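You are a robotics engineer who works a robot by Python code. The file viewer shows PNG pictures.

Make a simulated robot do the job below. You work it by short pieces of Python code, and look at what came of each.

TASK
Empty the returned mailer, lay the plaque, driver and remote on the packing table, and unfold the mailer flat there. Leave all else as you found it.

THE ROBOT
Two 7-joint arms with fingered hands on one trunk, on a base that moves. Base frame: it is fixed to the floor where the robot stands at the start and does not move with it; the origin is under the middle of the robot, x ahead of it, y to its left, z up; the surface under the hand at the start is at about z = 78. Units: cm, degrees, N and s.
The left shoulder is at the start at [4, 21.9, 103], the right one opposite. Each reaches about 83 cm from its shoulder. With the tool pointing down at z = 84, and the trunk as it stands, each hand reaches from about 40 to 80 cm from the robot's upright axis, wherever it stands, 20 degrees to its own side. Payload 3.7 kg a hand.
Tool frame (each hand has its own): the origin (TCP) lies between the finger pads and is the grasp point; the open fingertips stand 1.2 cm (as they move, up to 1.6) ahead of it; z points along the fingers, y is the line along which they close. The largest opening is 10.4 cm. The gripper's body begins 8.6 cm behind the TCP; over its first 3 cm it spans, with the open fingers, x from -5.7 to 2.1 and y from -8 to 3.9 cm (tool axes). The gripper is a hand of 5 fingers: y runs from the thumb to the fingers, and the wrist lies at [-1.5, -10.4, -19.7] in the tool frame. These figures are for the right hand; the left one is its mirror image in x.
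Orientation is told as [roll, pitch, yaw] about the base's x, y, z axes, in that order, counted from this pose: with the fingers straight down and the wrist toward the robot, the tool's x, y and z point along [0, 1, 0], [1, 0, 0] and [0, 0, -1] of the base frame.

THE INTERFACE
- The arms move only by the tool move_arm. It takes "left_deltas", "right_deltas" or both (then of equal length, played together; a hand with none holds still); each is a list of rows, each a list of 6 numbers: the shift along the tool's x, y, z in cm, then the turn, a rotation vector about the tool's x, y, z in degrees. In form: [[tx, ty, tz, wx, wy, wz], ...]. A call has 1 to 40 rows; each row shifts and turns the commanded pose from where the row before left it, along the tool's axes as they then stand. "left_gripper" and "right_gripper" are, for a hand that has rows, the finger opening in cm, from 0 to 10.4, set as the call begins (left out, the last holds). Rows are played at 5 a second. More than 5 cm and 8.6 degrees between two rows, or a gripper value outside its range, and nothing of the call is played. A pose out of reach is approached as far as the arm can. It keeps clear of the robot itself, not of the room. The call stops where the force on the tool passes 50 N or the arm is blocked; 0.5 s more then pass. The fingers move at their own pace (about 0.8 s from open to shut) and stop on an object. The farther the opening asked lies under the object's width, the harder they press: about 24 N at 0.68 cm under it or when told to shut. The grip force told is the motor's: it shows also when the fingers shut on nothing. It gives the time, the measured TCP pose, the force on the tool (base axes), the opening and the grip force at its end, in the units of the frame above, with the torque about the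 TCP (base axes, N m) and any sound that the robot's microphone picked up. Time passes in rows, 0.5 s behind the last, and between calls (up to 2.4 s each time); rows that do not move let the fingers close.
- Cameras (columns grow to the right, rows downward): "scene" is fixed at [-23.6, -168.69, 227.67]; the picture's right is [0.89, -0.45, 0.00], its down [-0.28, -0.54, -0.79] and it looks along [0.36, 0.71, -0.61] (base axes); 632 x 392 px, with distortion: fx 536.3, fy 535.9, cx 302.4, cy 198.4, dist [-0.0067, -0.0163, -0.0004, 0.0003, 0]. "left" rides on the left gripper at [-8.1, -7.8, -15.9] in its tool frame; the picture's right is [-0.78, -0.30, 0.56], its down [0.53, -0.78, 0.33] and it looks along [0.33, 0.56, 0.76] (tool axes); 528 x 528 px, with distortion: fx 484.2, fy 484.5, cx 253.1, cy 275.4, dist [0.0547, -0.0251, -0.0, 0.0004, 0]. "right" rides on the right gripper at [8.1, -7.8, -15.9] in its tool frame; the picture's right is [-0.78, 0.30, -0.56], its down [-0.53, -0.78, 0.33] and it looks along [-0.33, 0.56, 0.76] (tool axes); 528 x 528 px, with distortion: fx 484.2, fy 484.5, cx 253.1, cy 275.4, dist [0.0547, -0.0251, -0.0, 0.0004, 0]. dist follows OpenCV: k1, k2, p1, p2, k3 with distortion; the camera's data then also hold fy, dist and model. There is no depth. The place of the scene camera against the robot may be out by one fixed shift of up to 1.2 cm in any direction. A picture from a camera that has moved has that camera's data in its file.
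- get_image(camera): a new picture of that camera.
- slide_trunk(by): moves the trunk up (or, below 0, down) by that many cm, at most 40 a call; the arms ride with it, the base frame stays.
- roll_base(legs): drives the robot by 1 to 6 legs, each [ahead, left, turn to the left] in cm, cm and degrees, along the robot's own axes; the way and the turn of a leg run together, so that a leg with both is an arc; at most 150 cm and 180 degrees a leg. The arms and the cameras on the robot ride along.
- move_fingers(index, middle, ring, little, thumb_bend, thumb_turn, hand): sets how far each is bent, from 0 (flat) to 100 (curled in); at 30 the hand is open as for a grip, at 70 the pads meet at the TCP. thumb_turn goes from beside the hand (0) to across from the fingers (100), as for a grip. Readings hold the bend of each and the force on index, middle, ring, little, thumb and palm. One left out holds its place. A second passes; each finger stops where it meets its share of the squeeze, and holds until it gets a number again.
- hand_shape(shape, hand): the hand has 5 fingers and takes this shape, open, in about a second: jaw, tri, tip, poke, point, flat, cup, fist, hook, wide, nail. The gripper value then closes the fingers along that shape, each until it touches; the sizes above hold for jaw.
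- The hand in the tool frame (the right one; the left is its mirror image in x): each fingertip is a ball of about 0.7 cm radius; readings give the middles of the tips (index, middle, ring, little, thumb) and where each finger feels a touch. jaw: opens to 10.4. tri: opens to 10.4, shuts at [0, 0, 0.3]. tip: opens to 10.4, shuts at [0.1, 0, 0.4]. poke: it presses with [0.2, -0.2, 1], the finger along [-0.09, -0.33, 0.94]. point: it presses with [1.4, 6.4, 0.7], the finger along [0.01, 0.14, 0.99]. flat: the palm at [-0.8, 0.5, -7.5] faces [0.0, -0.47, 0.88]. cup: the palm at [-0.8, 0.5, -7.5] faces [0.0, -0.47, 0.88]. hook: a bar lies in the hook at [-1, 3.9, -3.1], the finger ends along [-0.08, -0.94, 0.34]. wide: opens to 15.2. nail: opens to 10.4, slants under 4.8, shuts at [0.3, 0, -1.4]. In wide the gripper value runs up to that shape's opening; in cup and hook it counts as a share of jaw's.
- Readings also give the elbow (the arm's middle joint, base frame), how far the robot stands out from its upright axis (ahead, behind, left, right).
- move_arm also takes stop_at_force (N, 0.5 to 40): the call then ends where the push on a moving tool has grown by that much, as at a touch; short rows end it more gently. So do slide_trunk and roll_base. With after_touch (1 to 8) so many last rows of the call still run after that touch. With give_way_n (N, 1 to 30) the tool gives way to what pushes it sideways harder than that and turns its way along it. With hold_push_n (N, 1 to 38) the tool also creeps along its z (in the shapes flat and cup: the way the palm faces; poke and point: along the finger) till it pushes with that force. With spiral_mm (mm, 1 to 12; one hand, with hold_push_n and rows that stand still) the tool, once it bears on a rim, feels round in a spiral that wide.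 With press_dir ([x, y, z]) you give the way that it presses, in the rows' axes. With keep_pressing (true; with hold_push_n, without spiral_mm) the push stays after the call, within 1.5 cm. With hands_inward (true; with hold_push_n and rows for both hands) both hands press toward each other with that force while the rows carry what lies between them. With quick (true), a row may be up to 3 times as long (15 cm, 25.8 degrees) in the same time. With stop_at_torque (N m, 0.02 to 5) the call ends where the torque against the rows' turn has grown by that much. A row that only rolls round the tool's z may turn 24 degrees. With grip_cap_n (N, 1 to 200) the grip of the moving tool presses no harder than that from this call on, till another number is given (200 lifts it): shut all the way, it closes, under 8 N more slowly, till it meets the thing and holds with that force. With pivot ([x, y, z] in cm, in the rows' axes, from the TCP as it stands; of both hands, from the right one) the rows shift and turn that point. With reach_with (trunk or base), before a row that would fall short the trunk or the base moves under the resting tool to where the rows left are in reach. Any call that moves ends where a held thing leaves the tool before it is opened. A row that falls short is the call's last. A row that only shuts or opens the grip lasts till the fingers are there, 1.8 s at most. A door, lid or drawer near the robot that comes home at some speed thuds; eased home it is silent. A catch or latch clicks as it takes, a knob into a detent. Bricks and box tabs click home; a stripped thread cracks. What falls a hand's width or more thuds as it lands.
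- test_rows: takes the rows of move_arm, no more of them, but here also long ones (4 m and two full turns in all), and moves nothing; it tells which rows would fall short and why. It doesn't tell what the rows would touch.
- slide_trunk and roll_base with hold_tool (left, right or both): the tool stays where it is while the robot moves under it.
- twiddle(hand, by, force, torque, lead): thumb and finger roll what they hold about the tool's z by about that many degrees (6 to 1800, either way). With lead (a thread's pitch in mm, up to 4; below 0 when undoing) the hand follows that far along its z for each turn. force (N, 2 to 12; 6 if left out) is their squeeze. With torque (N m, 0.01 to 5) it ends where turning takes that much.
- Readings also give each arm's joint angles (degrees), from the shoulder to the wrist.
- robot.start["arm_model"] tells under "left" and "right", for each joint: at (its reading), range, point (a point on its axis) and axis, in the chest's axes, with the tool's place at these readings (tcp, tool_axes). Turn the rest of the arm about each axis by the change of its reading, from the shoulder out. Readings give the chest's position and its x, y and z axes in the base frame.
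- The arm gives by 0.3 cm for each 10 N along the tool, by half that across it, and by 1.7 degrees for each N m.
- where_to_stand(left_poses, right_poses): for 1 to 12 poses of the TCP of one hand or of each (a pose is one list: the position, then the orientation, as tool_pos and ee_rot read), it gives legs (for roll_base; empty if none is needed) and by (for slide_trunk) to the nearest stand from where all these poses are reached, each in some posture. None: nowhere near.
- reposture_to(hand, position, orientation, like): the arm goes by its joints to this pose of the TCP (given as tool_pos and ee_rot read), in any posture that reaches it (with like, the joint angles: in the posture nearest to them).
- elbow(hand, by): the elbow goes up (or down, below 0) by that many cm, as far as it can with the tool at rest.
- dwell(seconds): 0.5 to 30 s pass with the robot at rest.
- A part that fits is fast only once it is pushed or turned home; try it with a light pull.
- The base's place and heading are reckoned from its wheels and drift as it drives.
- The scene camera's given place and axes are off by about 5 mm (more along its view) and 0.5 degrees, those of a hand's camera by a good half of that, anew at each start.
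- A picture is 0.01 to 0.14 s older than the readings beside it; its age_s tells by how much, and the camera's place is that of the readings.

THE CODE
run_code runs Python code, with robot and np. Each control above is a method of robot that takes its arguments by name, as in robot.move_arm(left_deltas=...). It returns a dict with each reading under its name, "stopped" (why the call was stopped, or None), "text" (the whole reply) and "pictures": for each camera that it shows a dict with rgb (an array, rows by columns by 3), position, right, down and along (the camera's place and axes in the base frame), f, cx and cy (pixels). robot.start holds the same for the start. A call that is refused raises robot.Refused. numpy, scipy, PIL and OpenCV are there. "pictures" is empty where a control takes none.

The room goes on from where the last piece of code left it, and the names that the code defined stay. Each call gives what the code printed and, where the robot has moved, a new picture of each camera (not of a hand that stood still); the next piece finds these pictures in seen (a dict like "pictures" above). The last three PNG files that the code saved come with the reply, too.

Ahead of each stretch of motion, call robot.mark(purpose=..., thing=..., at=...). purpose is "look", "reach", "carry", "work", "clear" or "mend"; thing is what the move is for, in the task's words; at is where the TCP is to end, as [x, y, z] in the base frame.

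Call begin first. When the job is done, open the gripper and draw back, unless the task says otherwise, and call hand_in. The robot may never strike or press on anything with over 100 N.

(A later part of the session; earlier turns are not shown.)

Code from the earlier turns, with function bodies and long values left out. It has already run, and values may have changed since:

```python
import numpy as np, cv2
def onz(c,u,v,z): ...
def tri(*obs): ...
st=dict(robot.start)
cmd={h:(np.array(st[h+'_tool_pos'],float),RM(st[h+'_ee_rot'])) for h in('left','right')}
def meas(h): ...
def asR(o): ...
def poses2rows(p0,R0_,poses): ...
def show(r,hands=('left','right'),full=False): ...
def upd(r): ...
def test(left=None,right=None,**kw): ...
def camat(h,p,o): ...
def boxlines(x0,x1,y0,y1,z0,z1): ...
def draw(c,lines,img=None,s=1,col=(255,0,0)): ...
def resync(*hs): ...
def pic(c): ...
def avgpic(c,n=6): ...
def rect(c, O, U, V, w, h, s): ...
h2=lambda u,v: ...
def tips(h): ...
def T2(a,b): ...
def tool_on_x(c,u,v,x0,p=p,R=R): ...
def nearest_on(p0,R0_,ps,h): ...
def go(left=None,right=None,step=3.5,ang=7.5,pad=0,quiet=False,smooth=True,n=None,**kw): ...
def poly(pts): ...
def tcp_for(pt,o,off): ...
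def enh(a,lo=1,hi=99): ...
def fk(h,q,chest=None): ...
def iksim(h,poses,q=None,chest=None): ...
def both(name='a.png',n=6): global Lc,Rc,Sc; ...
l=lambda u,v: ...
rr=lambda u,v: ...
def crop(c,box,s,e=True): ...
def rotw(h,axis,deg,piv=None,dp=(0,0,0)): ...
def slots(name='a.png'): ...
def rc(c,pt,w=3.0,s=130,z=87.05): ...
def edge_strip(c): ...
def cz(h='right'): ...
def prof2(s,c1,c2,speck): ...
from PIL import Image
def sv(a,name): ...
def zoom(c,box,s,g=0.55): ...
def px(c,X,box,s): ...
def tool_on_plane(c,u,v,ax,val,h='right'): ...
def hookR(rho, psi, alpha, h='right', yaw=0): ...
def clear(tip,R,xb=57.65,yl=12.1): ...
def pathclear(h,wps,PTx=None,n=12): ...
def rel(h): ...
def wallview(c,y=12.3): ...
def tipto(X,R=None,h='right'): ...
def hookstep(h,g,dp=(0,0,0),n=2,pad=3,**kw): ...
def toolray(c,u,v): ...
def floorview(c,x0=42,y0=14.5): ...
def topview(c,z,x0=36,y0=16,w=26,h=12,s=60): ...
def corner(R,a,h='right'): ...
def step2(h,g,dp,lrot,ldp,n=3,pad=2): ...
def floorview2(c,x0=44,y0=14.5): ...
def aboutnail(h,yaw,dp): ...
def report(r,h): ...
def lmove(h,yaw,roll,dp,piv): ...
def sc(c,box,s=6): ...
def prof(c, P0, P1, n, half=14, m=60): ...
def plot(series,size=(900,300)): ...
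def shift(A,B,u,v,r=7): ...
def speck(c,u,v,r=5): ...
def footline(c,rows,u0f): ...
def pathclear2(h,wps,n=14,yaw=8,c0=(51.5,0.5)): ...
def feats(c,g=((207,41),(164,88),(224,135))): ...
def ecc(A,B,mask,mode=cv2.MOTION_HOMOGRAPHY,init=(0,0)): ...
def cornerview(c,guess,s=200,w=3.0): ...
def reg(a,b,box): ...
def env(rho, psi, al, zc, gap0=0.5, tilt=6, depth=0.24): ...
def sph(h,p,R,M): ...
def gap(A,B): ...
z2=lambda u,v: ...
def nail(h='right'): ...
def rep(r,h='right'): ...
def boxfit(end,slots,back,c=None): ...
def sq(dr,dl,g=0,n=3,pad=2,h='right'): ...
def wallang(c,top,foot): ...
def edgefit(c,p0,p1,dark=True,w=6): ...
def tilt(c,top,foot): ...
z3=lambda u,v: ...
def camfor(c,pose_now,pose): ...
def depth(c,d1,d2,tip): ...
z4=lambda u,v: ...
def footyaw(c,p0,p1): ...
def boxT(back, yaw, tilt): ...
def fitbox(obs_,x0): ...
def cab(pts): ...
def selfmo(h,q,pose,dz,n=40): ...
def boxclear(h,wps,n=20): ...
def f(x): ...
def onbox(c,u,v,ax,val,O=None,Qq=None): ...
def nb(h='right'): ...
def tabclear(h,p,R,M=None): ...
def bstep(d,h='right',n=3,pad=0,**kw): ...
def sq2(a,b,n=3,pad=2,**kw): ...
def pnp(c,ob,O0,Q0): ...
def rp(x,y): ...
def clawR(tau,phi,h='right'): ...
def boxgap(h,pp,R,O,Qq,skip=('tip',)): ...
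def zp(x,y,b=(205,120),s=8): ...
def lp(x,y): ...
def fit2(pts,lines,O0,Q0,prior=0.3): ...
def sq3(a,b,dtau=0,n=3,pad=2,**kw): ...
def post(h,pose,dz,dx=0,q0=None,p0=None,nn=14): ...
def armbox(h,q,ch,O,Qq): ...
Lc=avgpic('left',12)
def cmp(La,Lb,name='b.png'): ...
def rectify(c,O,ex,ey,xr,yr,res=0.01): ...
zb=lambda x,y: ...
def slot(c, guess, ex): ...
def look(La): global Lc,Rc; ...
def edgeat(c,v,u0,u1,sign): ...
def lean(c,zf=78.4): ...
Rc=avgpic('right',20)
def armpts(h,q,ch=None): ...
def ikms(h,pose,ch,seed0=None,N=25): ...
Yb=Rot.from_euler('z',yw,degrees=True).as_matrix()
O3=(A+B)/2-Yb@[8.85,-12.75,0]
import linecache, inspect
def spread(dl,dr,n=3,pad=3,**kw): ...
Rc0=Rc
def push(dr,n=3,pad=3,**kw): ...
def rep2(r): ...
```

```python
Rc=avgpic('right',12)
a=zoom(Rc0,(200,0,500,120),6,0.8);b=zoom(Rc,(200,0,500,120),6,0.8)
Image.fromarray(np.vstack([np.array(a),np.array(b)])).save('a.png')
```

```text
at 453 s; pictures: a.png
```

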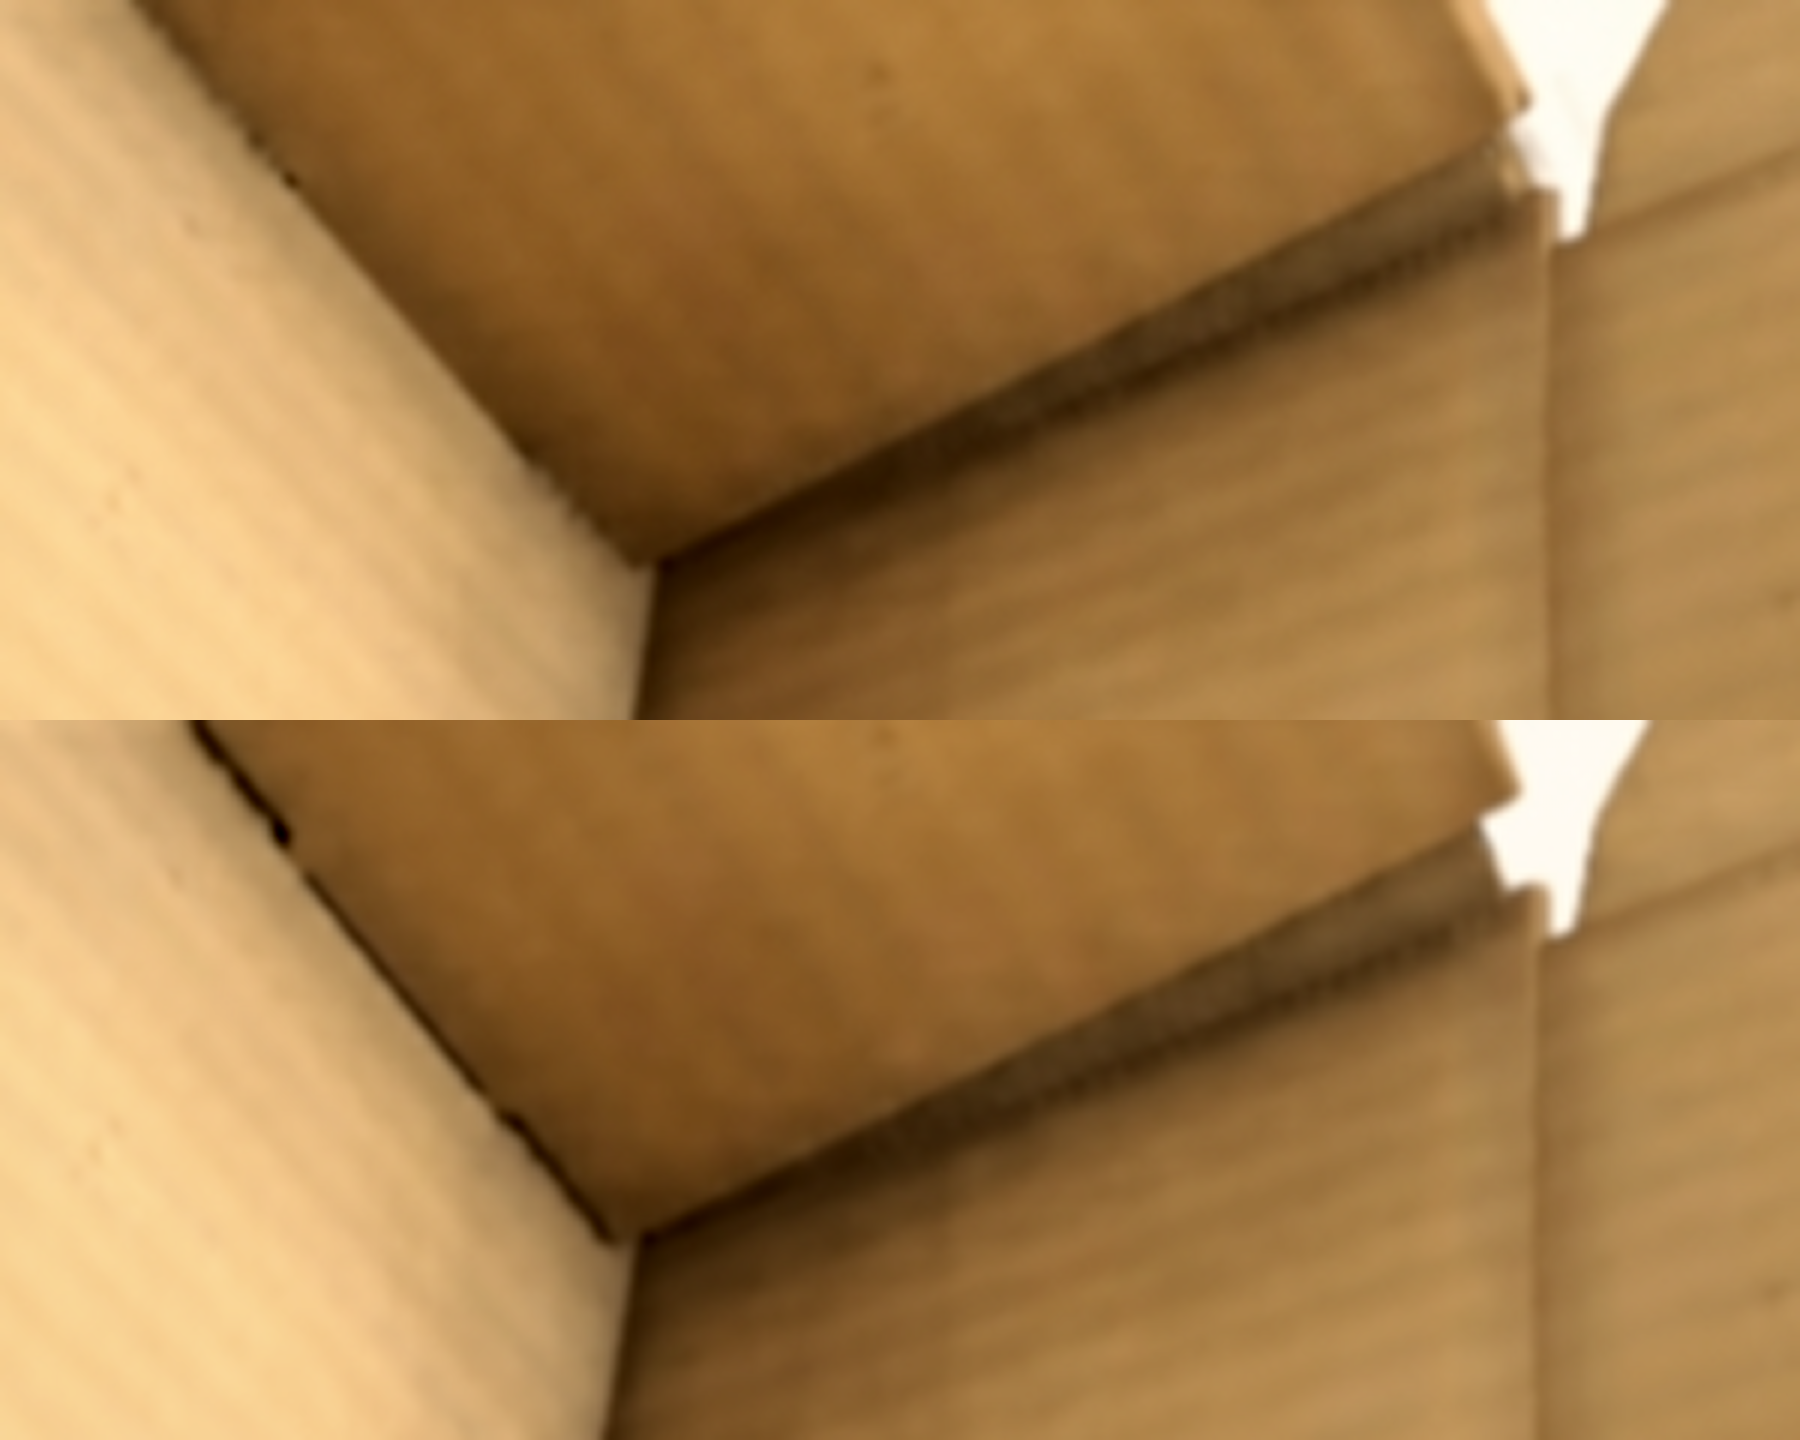

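```python
Rc1=Rc
r=robot.dwell(seconds=2.5);upd(r);rep2(r)
Rc=avgpic('right',12)
a=zoom(Rc1,(200,0,500,120),6,0.8);b=zoom(Rc,(200,0,500,120),6,0.8)
Image.fromarray(np.vstack([np.array(a),np.array(b)])).save('a.png')
```

```text
t 455.1 None
left box pos [ 0.35 -3.23  7.75] [0.4, -25.9, 0.4] F box [42.  -1.2  2.9] [21.4, 21.6, 0.0, 0.0, 0.0, 0.1] [56.0, 57.0, 58.0, 59.0, 59.0, 100.0] 3.01
    touch 0 [ 2.36 -4.12  8.42]
    touch 1 [ 2.38 -2.94  8.36]
right box pos [17.63 -5.79  2.17] [-17.0, -0.4, 86.3] F box [-39.7   6.7  13.5] [0.1, 0.0, 0.0, 48.1, 0.1, 0.0] [28.0, 100.0, 100.0, 100.0, 98.0, 87.0] 0.0
    touch 3 [20.76 -5.09  7.7 ]
at 455 s; pictures: scene, a.png
```

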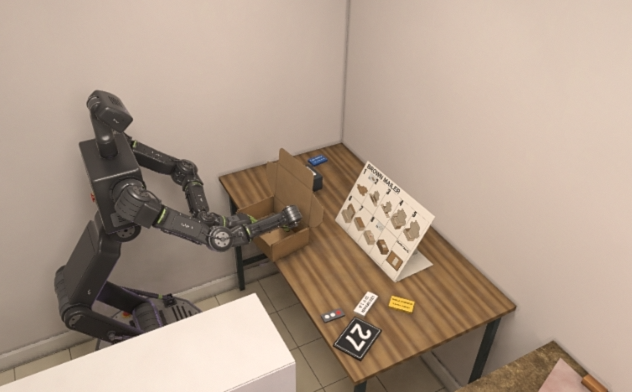

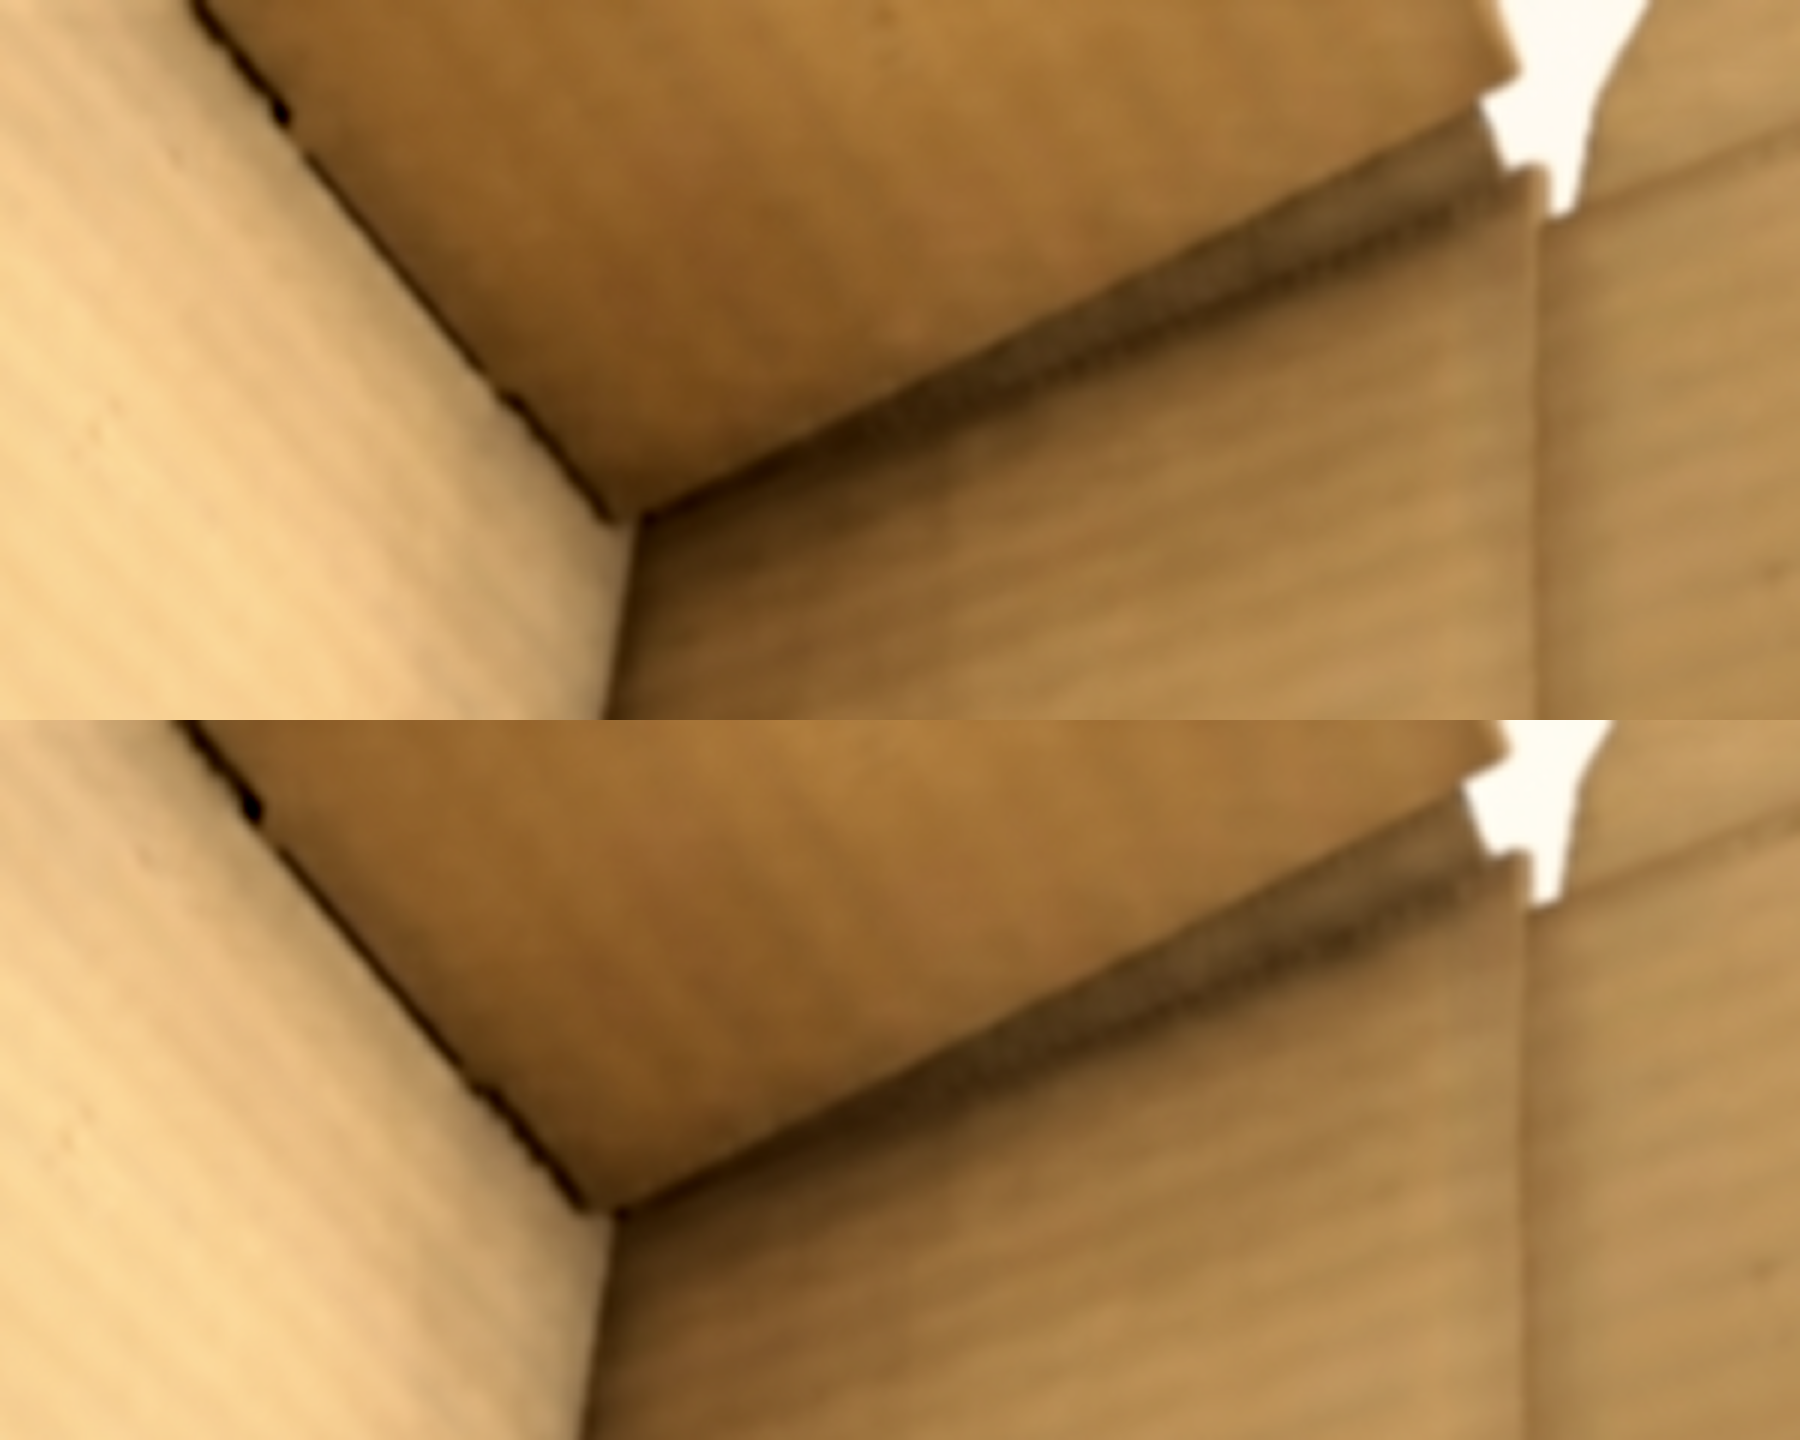

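```python
Rc2=Rc
r=push([0.35,-0.2,0.15],n=2,pad=12)
Rc=avgpic('right',12);Lc=avgpic('left',8)
a=zoom(Rc2,(200,0,500,120),6,0.8);b=zoom(Rc,(200,0,500,120),6,0.8)
Image.fromarray(np.vstack([np.array(a),np.array(b)])).save('a.png')
```

```text
t 455.9 stopped in row 2 (right hand): the force on the tool passed its limit at 51 N (the readings are from after the stop); the commanded pose is now the measured one
left box pos [ 1.49 -3.12  7.81] [0.4, -26.5, 1.2] F box [24.6 -2.8  3.2] [13.4, 11.7, 0.1, 0.1, 0.1, 0.0] [71.0, 71.0, 58.0, 59.0, 59.0, 100.0] 2.61
    touch 0 [ 1.94 -3.8   8.13]
    touch 1 [ 1.89 -2.58  8.32]
right box pos [17.32 -5.75  2.  ] [-19.0, -0.8, 87.1] F box [-24.1   2.4   1.7] [0.1, 0.0, 0.0, 26.1, 0.0, 0.0] [28.0, 100.0, 99.0, 99.0, 98.0, 87.0] 0.0
    touch 3 [20.46 -4.96  7.61]
  TEXT ['stops so far: 1, the hardest at 51 N', 'stopped in row 2 (right hand): the force on the tool passed its limit at 51 N (the readings are from after the stop); the commanded pose is now the measured one']
at 456 s; hardest force stop 51 N; pictures: scene, right, left, a.png
```

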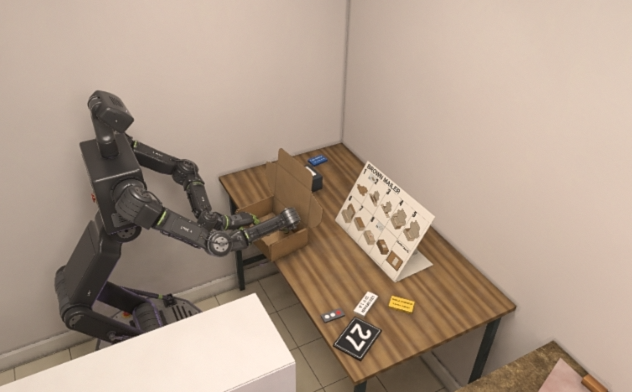

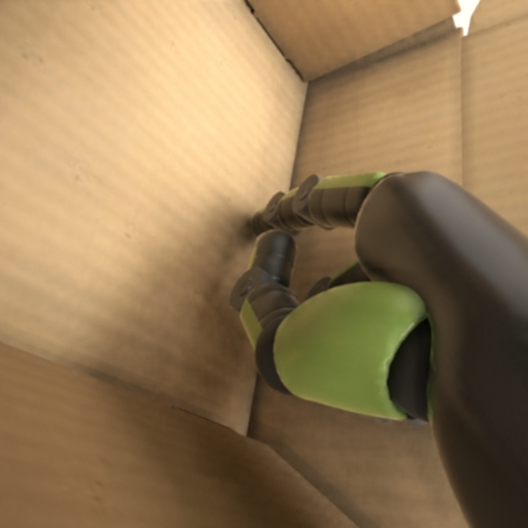

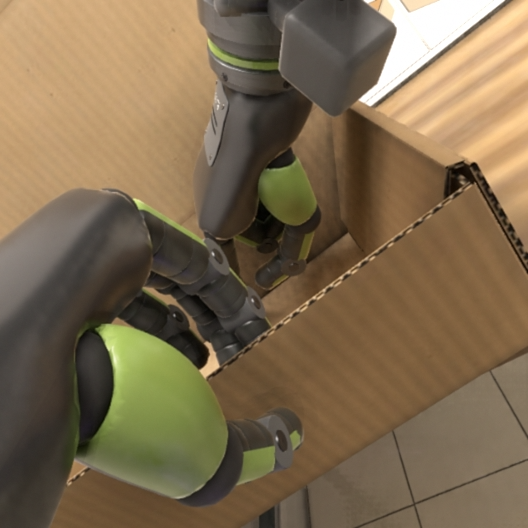

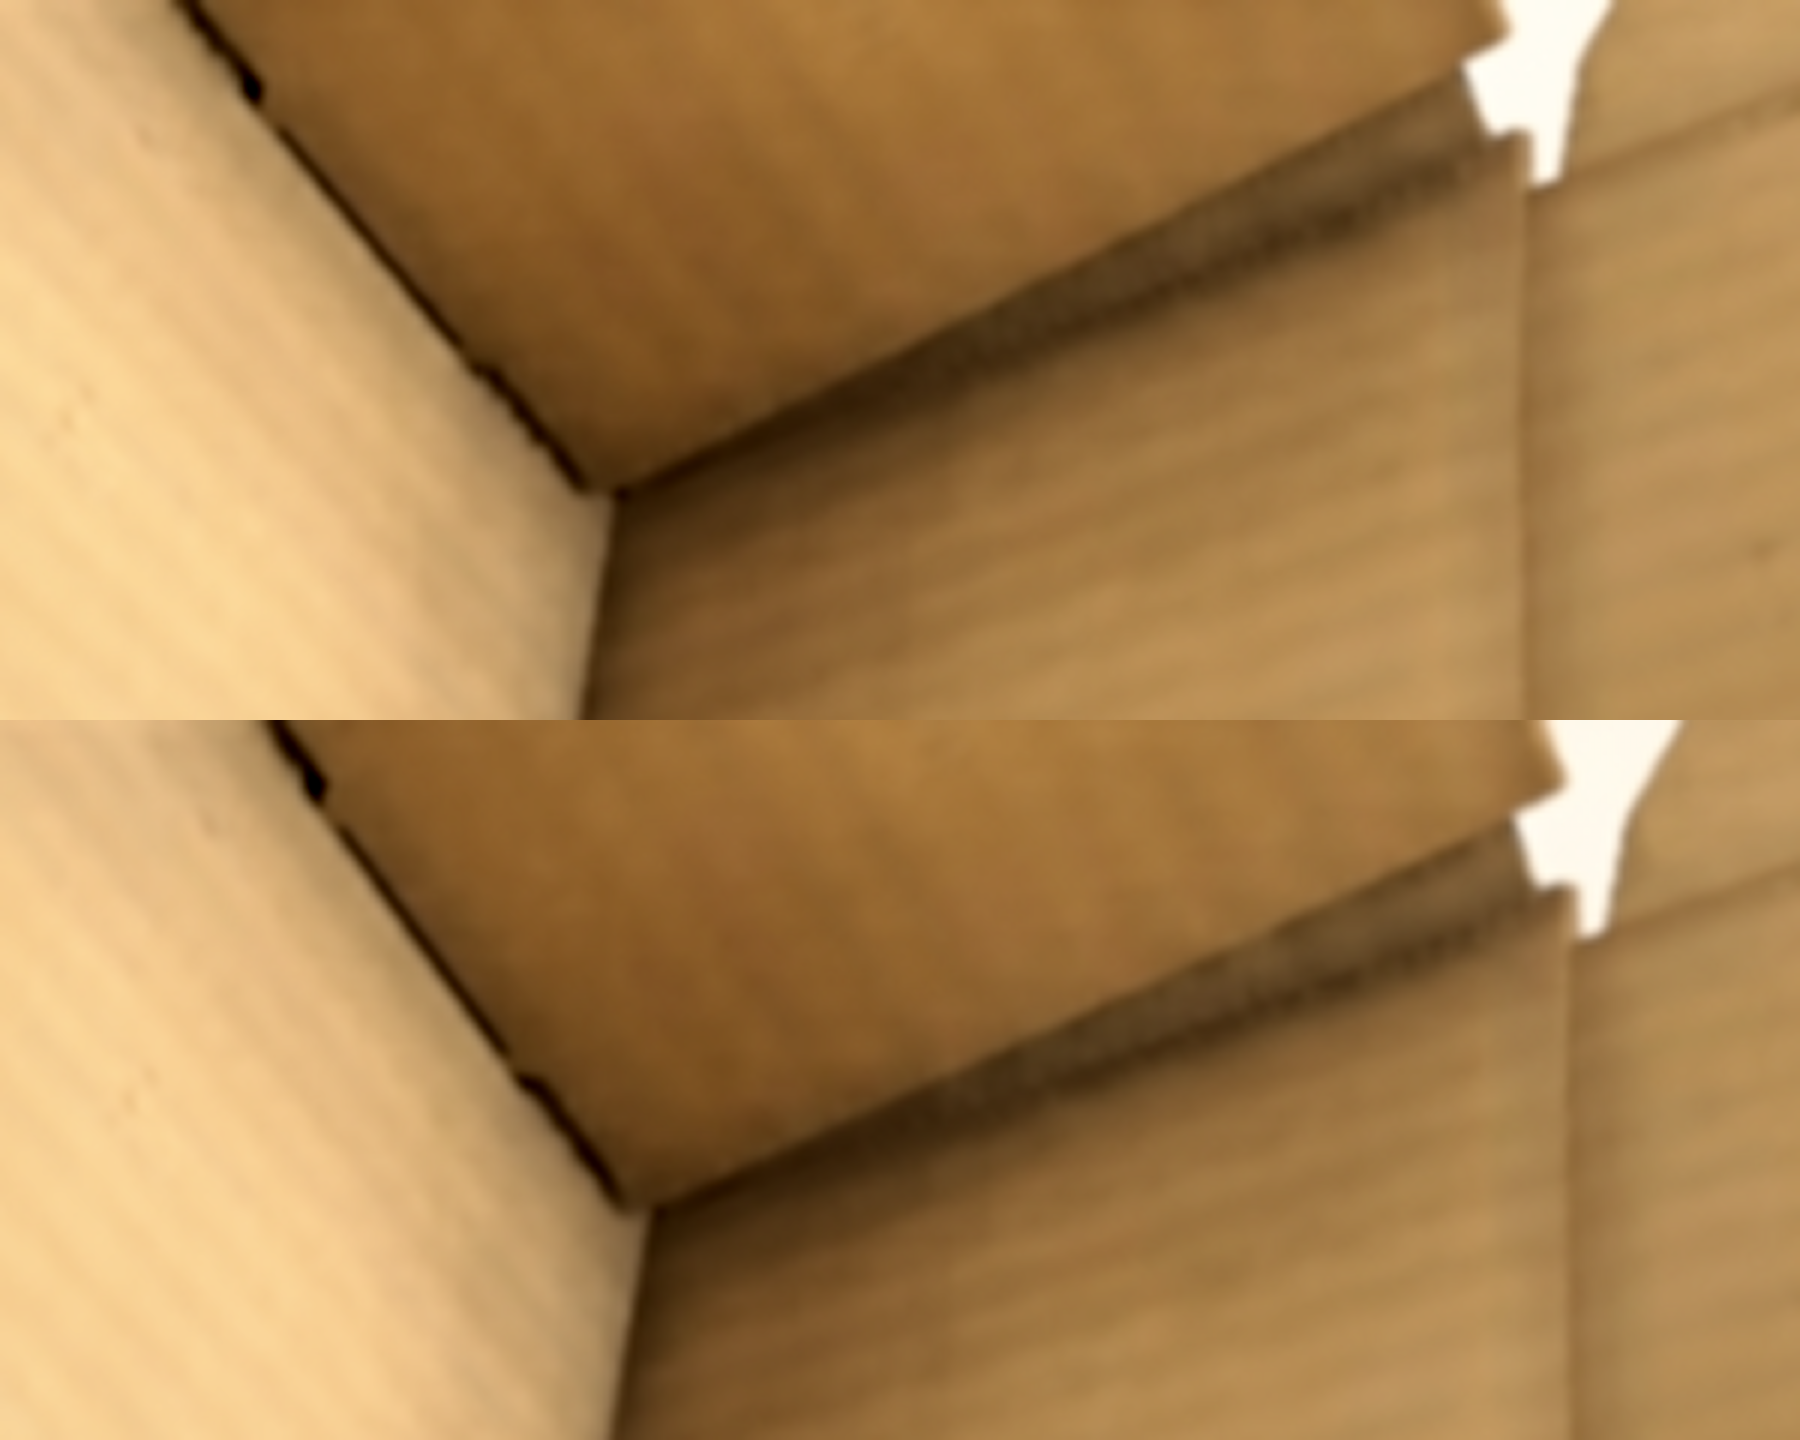

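```python
resync()
Rc=avgpic('right',30)
a=zoom(Rc,(235,0,325,90),12,0.6);b=zoom(Rc0,(218,0,308,90),12,0.6)
Image.fromarray(np.hstack([a,b])).save('a.png')
both('b.png',8)
print(st['left_fingertips'],st['left_opening'],st['left_grip_force'])
```

```text
[[-0.59, 0.9, -0.01], [0.76, 0.9, -0.2], [2.79, 2.39, -0.02], [4.16, 2.52, -1.21], [-0.05, -2.3, 0.3]] 2.61 0.0
at 456 s; pictures: b.png
```

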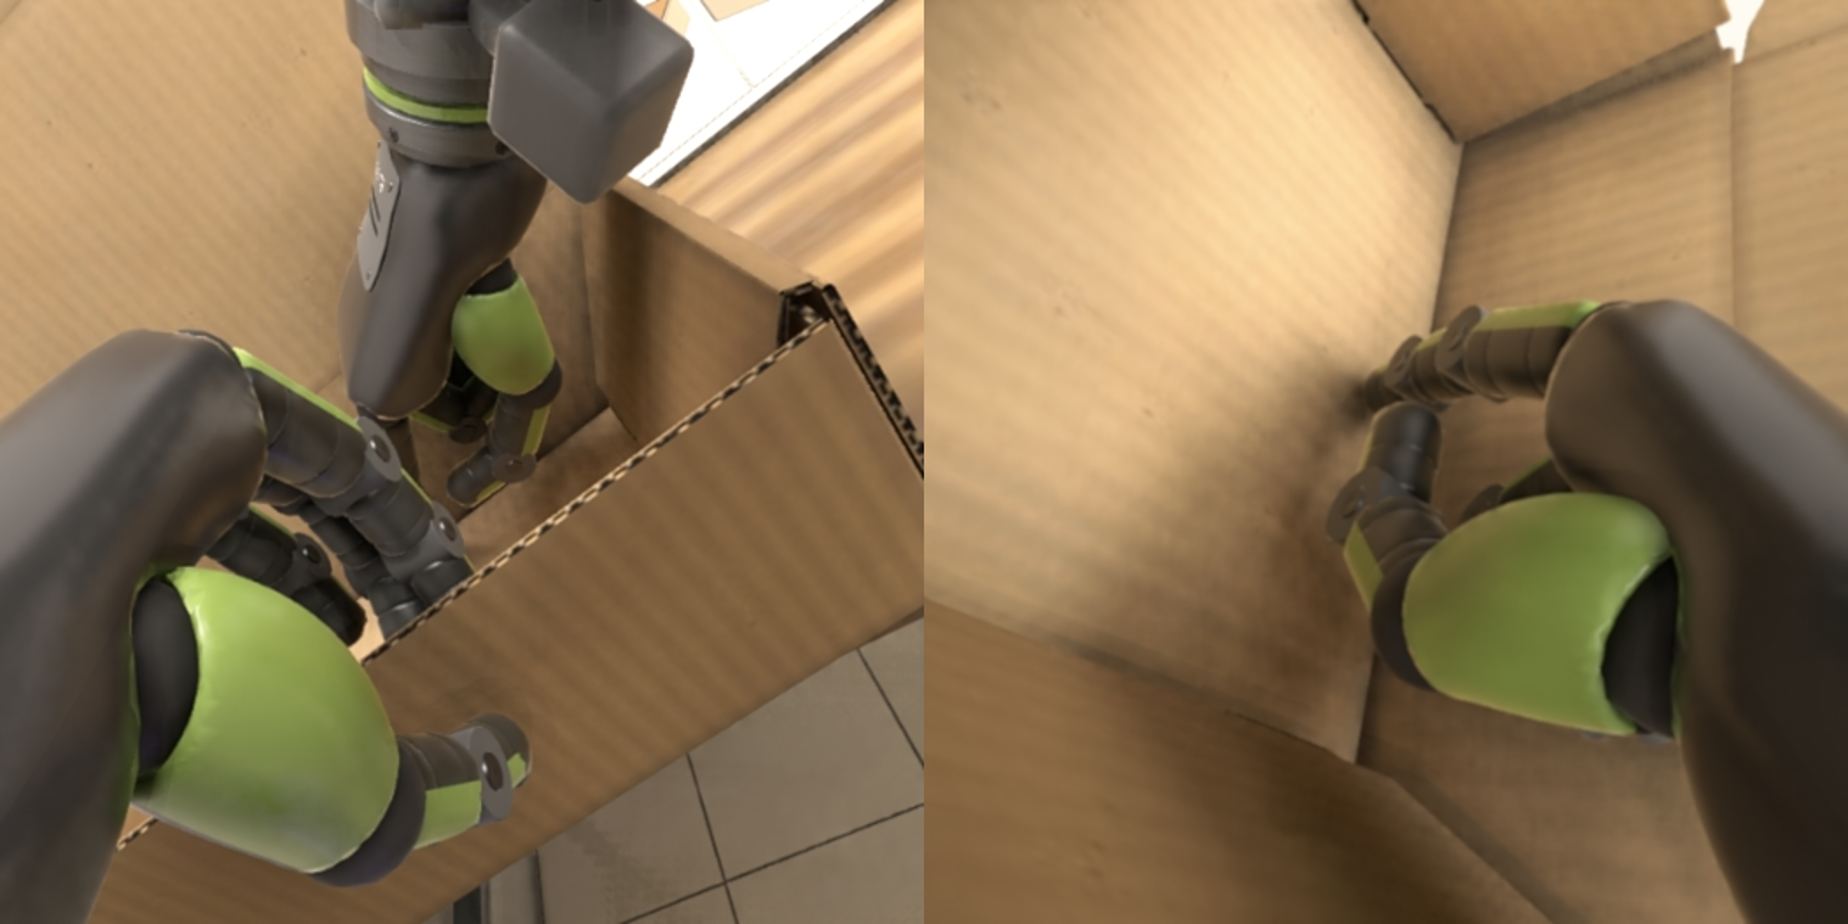

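```python
a=zoom(Rc,(235,0,325,90),10,0.6);b=zoom(Rc0,(218,0,308,90),10,0.6)
Image.fromarray(np.hstack([a,b])).save('c.png')
B=lambda X:(Yb.T@(np.array(X)-O3)).round(2)
print('cams',B(Lc['position']),B(Rc['position']))
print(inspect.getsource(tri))
print('floor back-left',B(onz(Rc,*rp(1463,143),78.19)),'floor back',B(onz(Rc,*rp(1356,762),78.19)), B(onz(Lc,*lp(610,408),78.19)))
print('panel corner',B(tri([(Lc,*lp(598,385)),(Rc,*rp(1390,776))])[0]) if True else '')
```

```text
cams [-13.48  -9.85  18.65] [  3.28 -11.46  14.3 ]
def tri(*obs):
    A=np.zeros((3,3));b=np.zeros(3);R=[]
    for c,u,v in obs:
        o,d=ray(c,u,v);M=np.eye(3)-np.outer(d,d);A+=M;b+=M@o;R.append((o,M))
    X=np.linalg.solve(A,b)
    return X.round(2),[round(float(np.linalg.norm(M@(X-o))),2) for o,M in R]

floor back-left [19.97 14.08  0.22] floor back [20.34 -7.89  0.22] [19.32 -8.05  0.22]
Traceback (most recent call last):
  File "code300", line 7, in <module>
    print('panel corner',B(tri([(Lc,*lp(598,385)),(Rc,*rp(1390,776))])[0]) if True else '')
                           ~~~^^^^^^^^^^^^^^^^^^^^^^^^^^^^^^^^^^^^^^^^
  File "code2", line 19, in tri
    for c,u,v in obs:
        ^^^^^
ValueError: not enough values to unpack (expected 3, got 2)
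at 456 s; pictures: c.png
```

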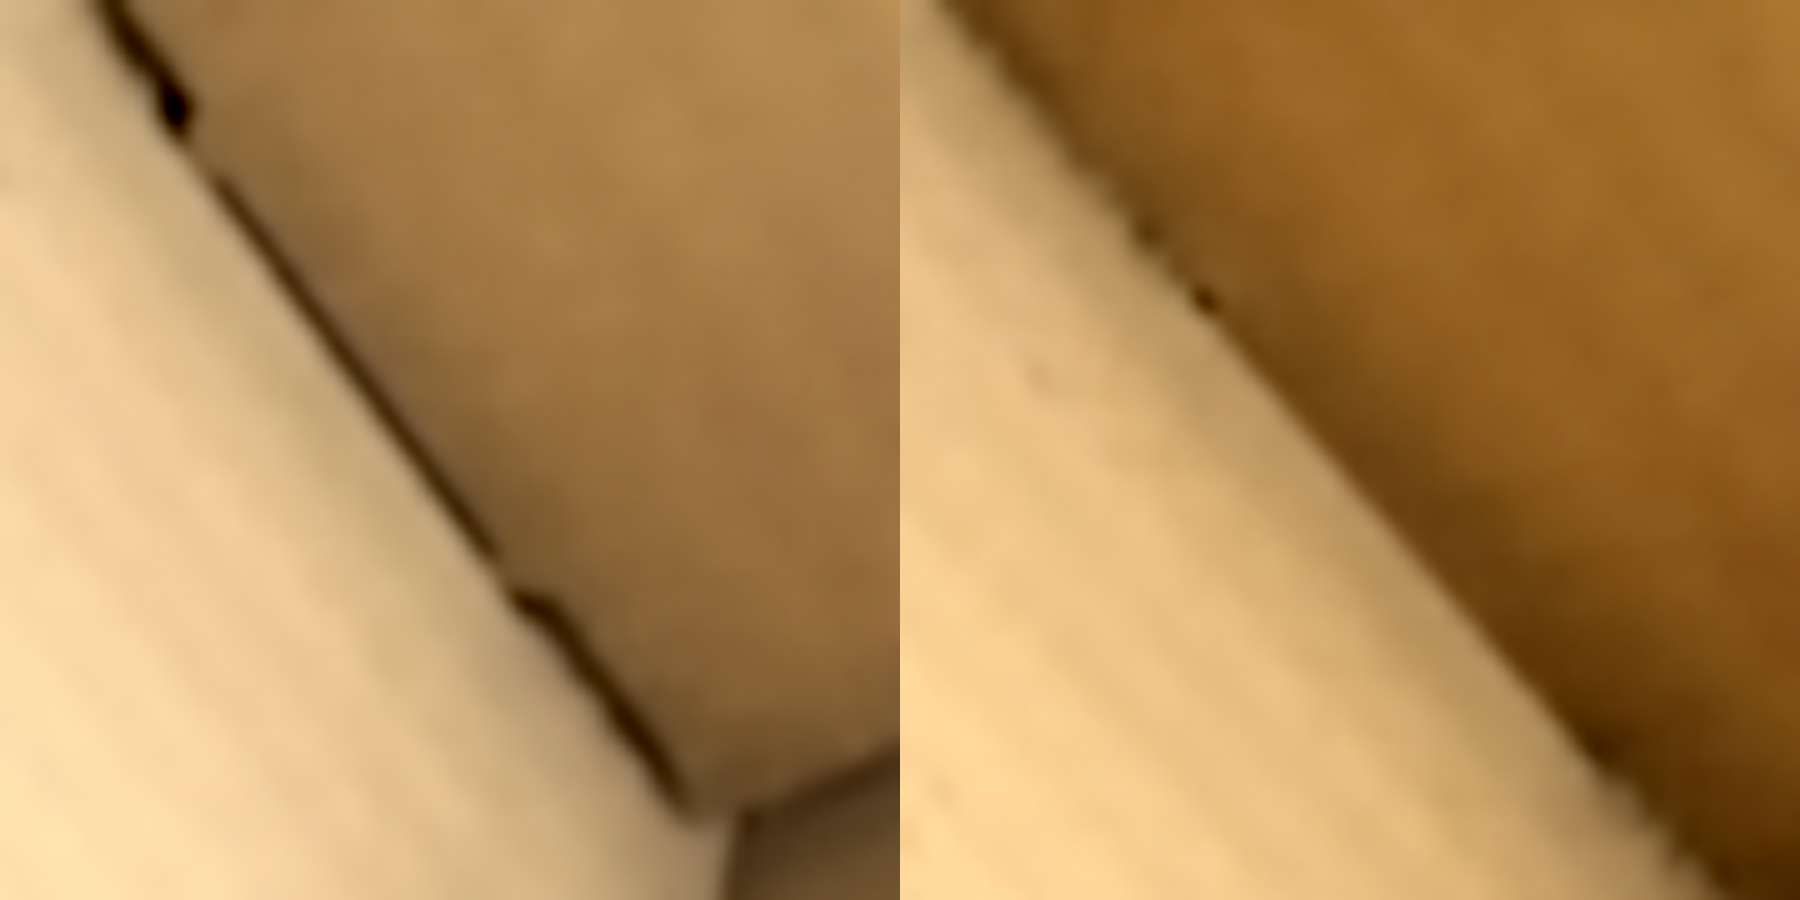

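```python
Rc3=Rc
r=push([1.5,0,0.0],n=4,pad=4)
Rc=avgpic('right',12)
a=zoom(Rc3,(200,0,500,120),6,0.8);b=zoom(Rc,(200,0,500,120),6,0.8)
Image.fromarray(np.vstack([np.array(a),np.array(b)])).save('a.png')
```

```text
t 458.0 None
left box pos [ 1.45 -2.93  7.9 ] [0.4, -26.5, 1.1] F box [21.6 -1.9  1.5] [15.2, 8.4, 0.0, 0.0, 0.0, 0.1] [56.0, 57.0, 58.0, 59.0, 59.0, 100.0] 3.02
    touch 0 [ 3.38 -3.86  8.56]
    touch 1 [ 3.4  -2.15  8.54]
right box pos [18.76 -5.86  1.93] [-18.4, -0.8, 86.7] F box [-23.2   1.8   2.4] [0.0, 0.0, 0.0, 26.1, 0.0, 0.0] [28.0, 100.0, 100.0, 100.0, 98.0, 87.0] 0.0
    touch 3 [21.91 -5.12  7.42]
  TEXT ['stops so far: 1, the hardest at 51 N']
at 458 s; pictures: scene, right, left, a.png
```

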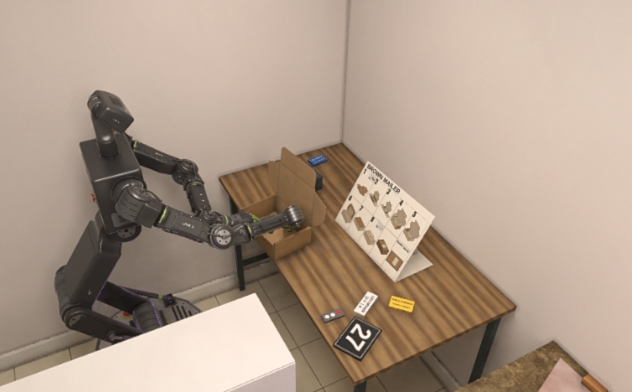

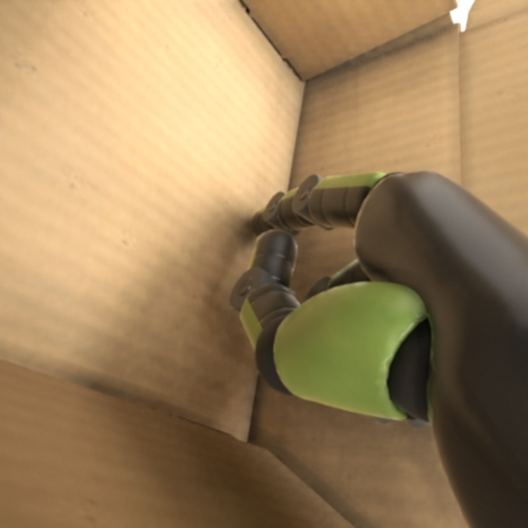

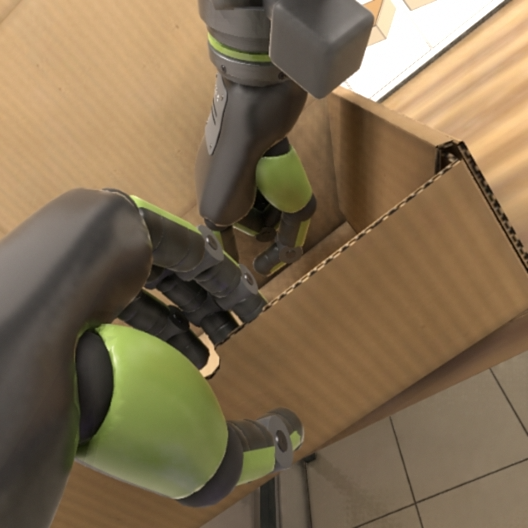

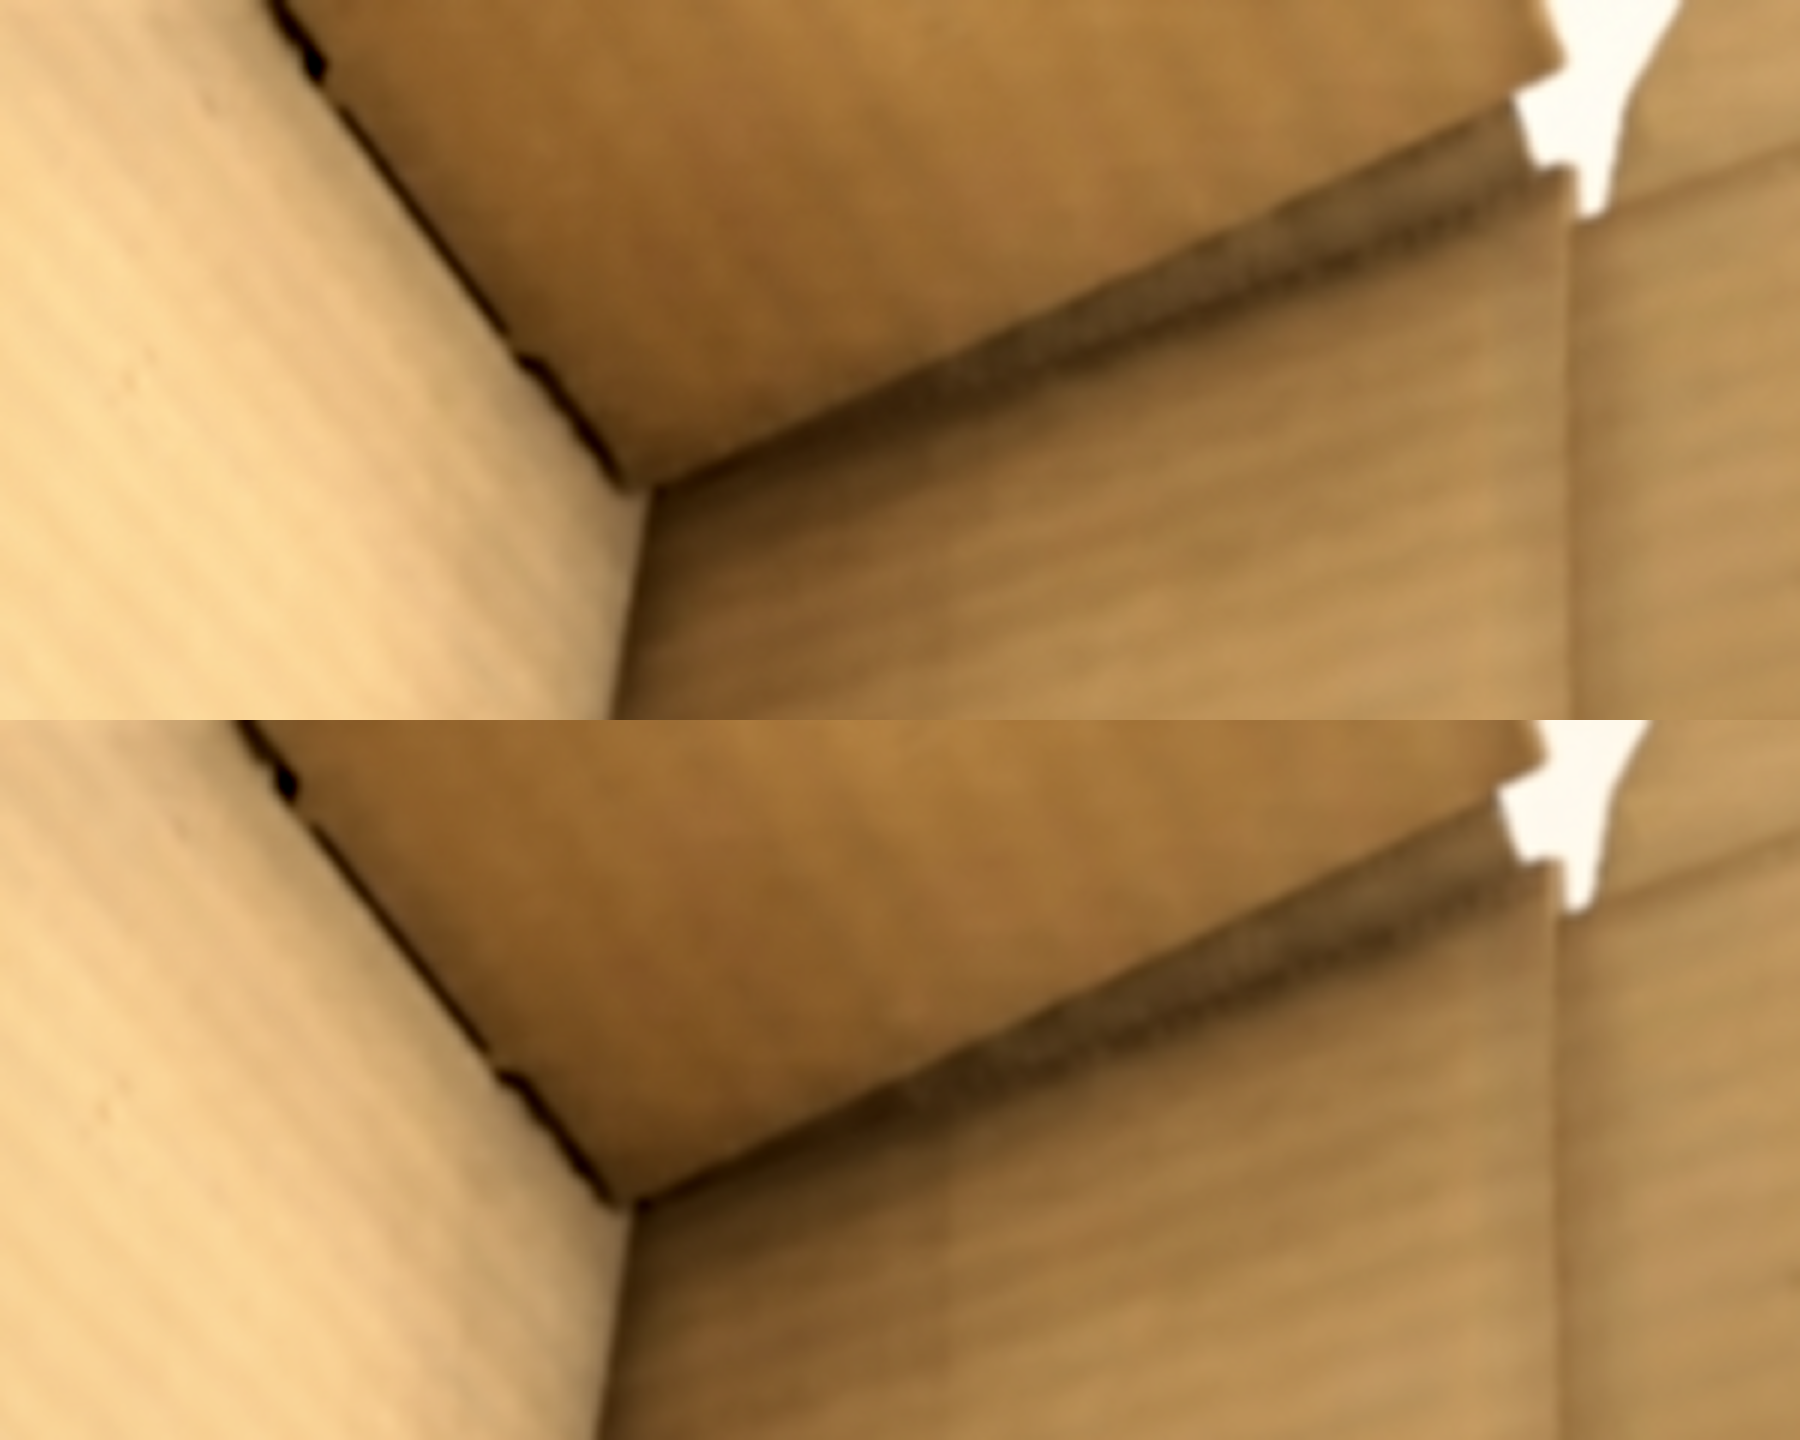

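```python
r=spread([-1.2,-0.3,-0.5],[0.6,0,0.1],n=5,pad=5)
Rc=avgpic('right',12)
a=zoom(Rc3,(200,0,500,120),6,0.8);b=zoom(Rc,(200,0,500,120),6,0.8)
Image.fromarray(np.vstack([np.array(a),np.array(b)])).save('a.png')
```

```text
t 460.2 None
left box pos [ 1.29 -2.68  7.8 ] [0.5, -27.1, 2.3] F box [37.3  0.7  7.5] [25.4, 13.8, 0.4, 0.0, 0.0, 0.1] [55.0, 57.0, 58.0, 59.0, 59.0, 100.0] 3.02
    touch 0 [ 3.38 -4.2   8.56]
    touch 1 [ 3.23 -1.93  8.44]
    touch 2 [3.21 0.43 8.65]
right box pos [19.05 -5.85  1.93] [-19.3, -1.0, 87.1] F box [-38.6   2.    3.9] [0.0, 0.0, 0.0, 44.5, 0.0, 0.0] [28.0, 100.0, 100.0, 100.0, 98.0, 87.0] 0.0
    touch 3 [21.89 -4.97  7.44]
  TEXT ['stops so far: 1, the hardest at 51 N']
at 460 s; pictures: scene, a.png
```

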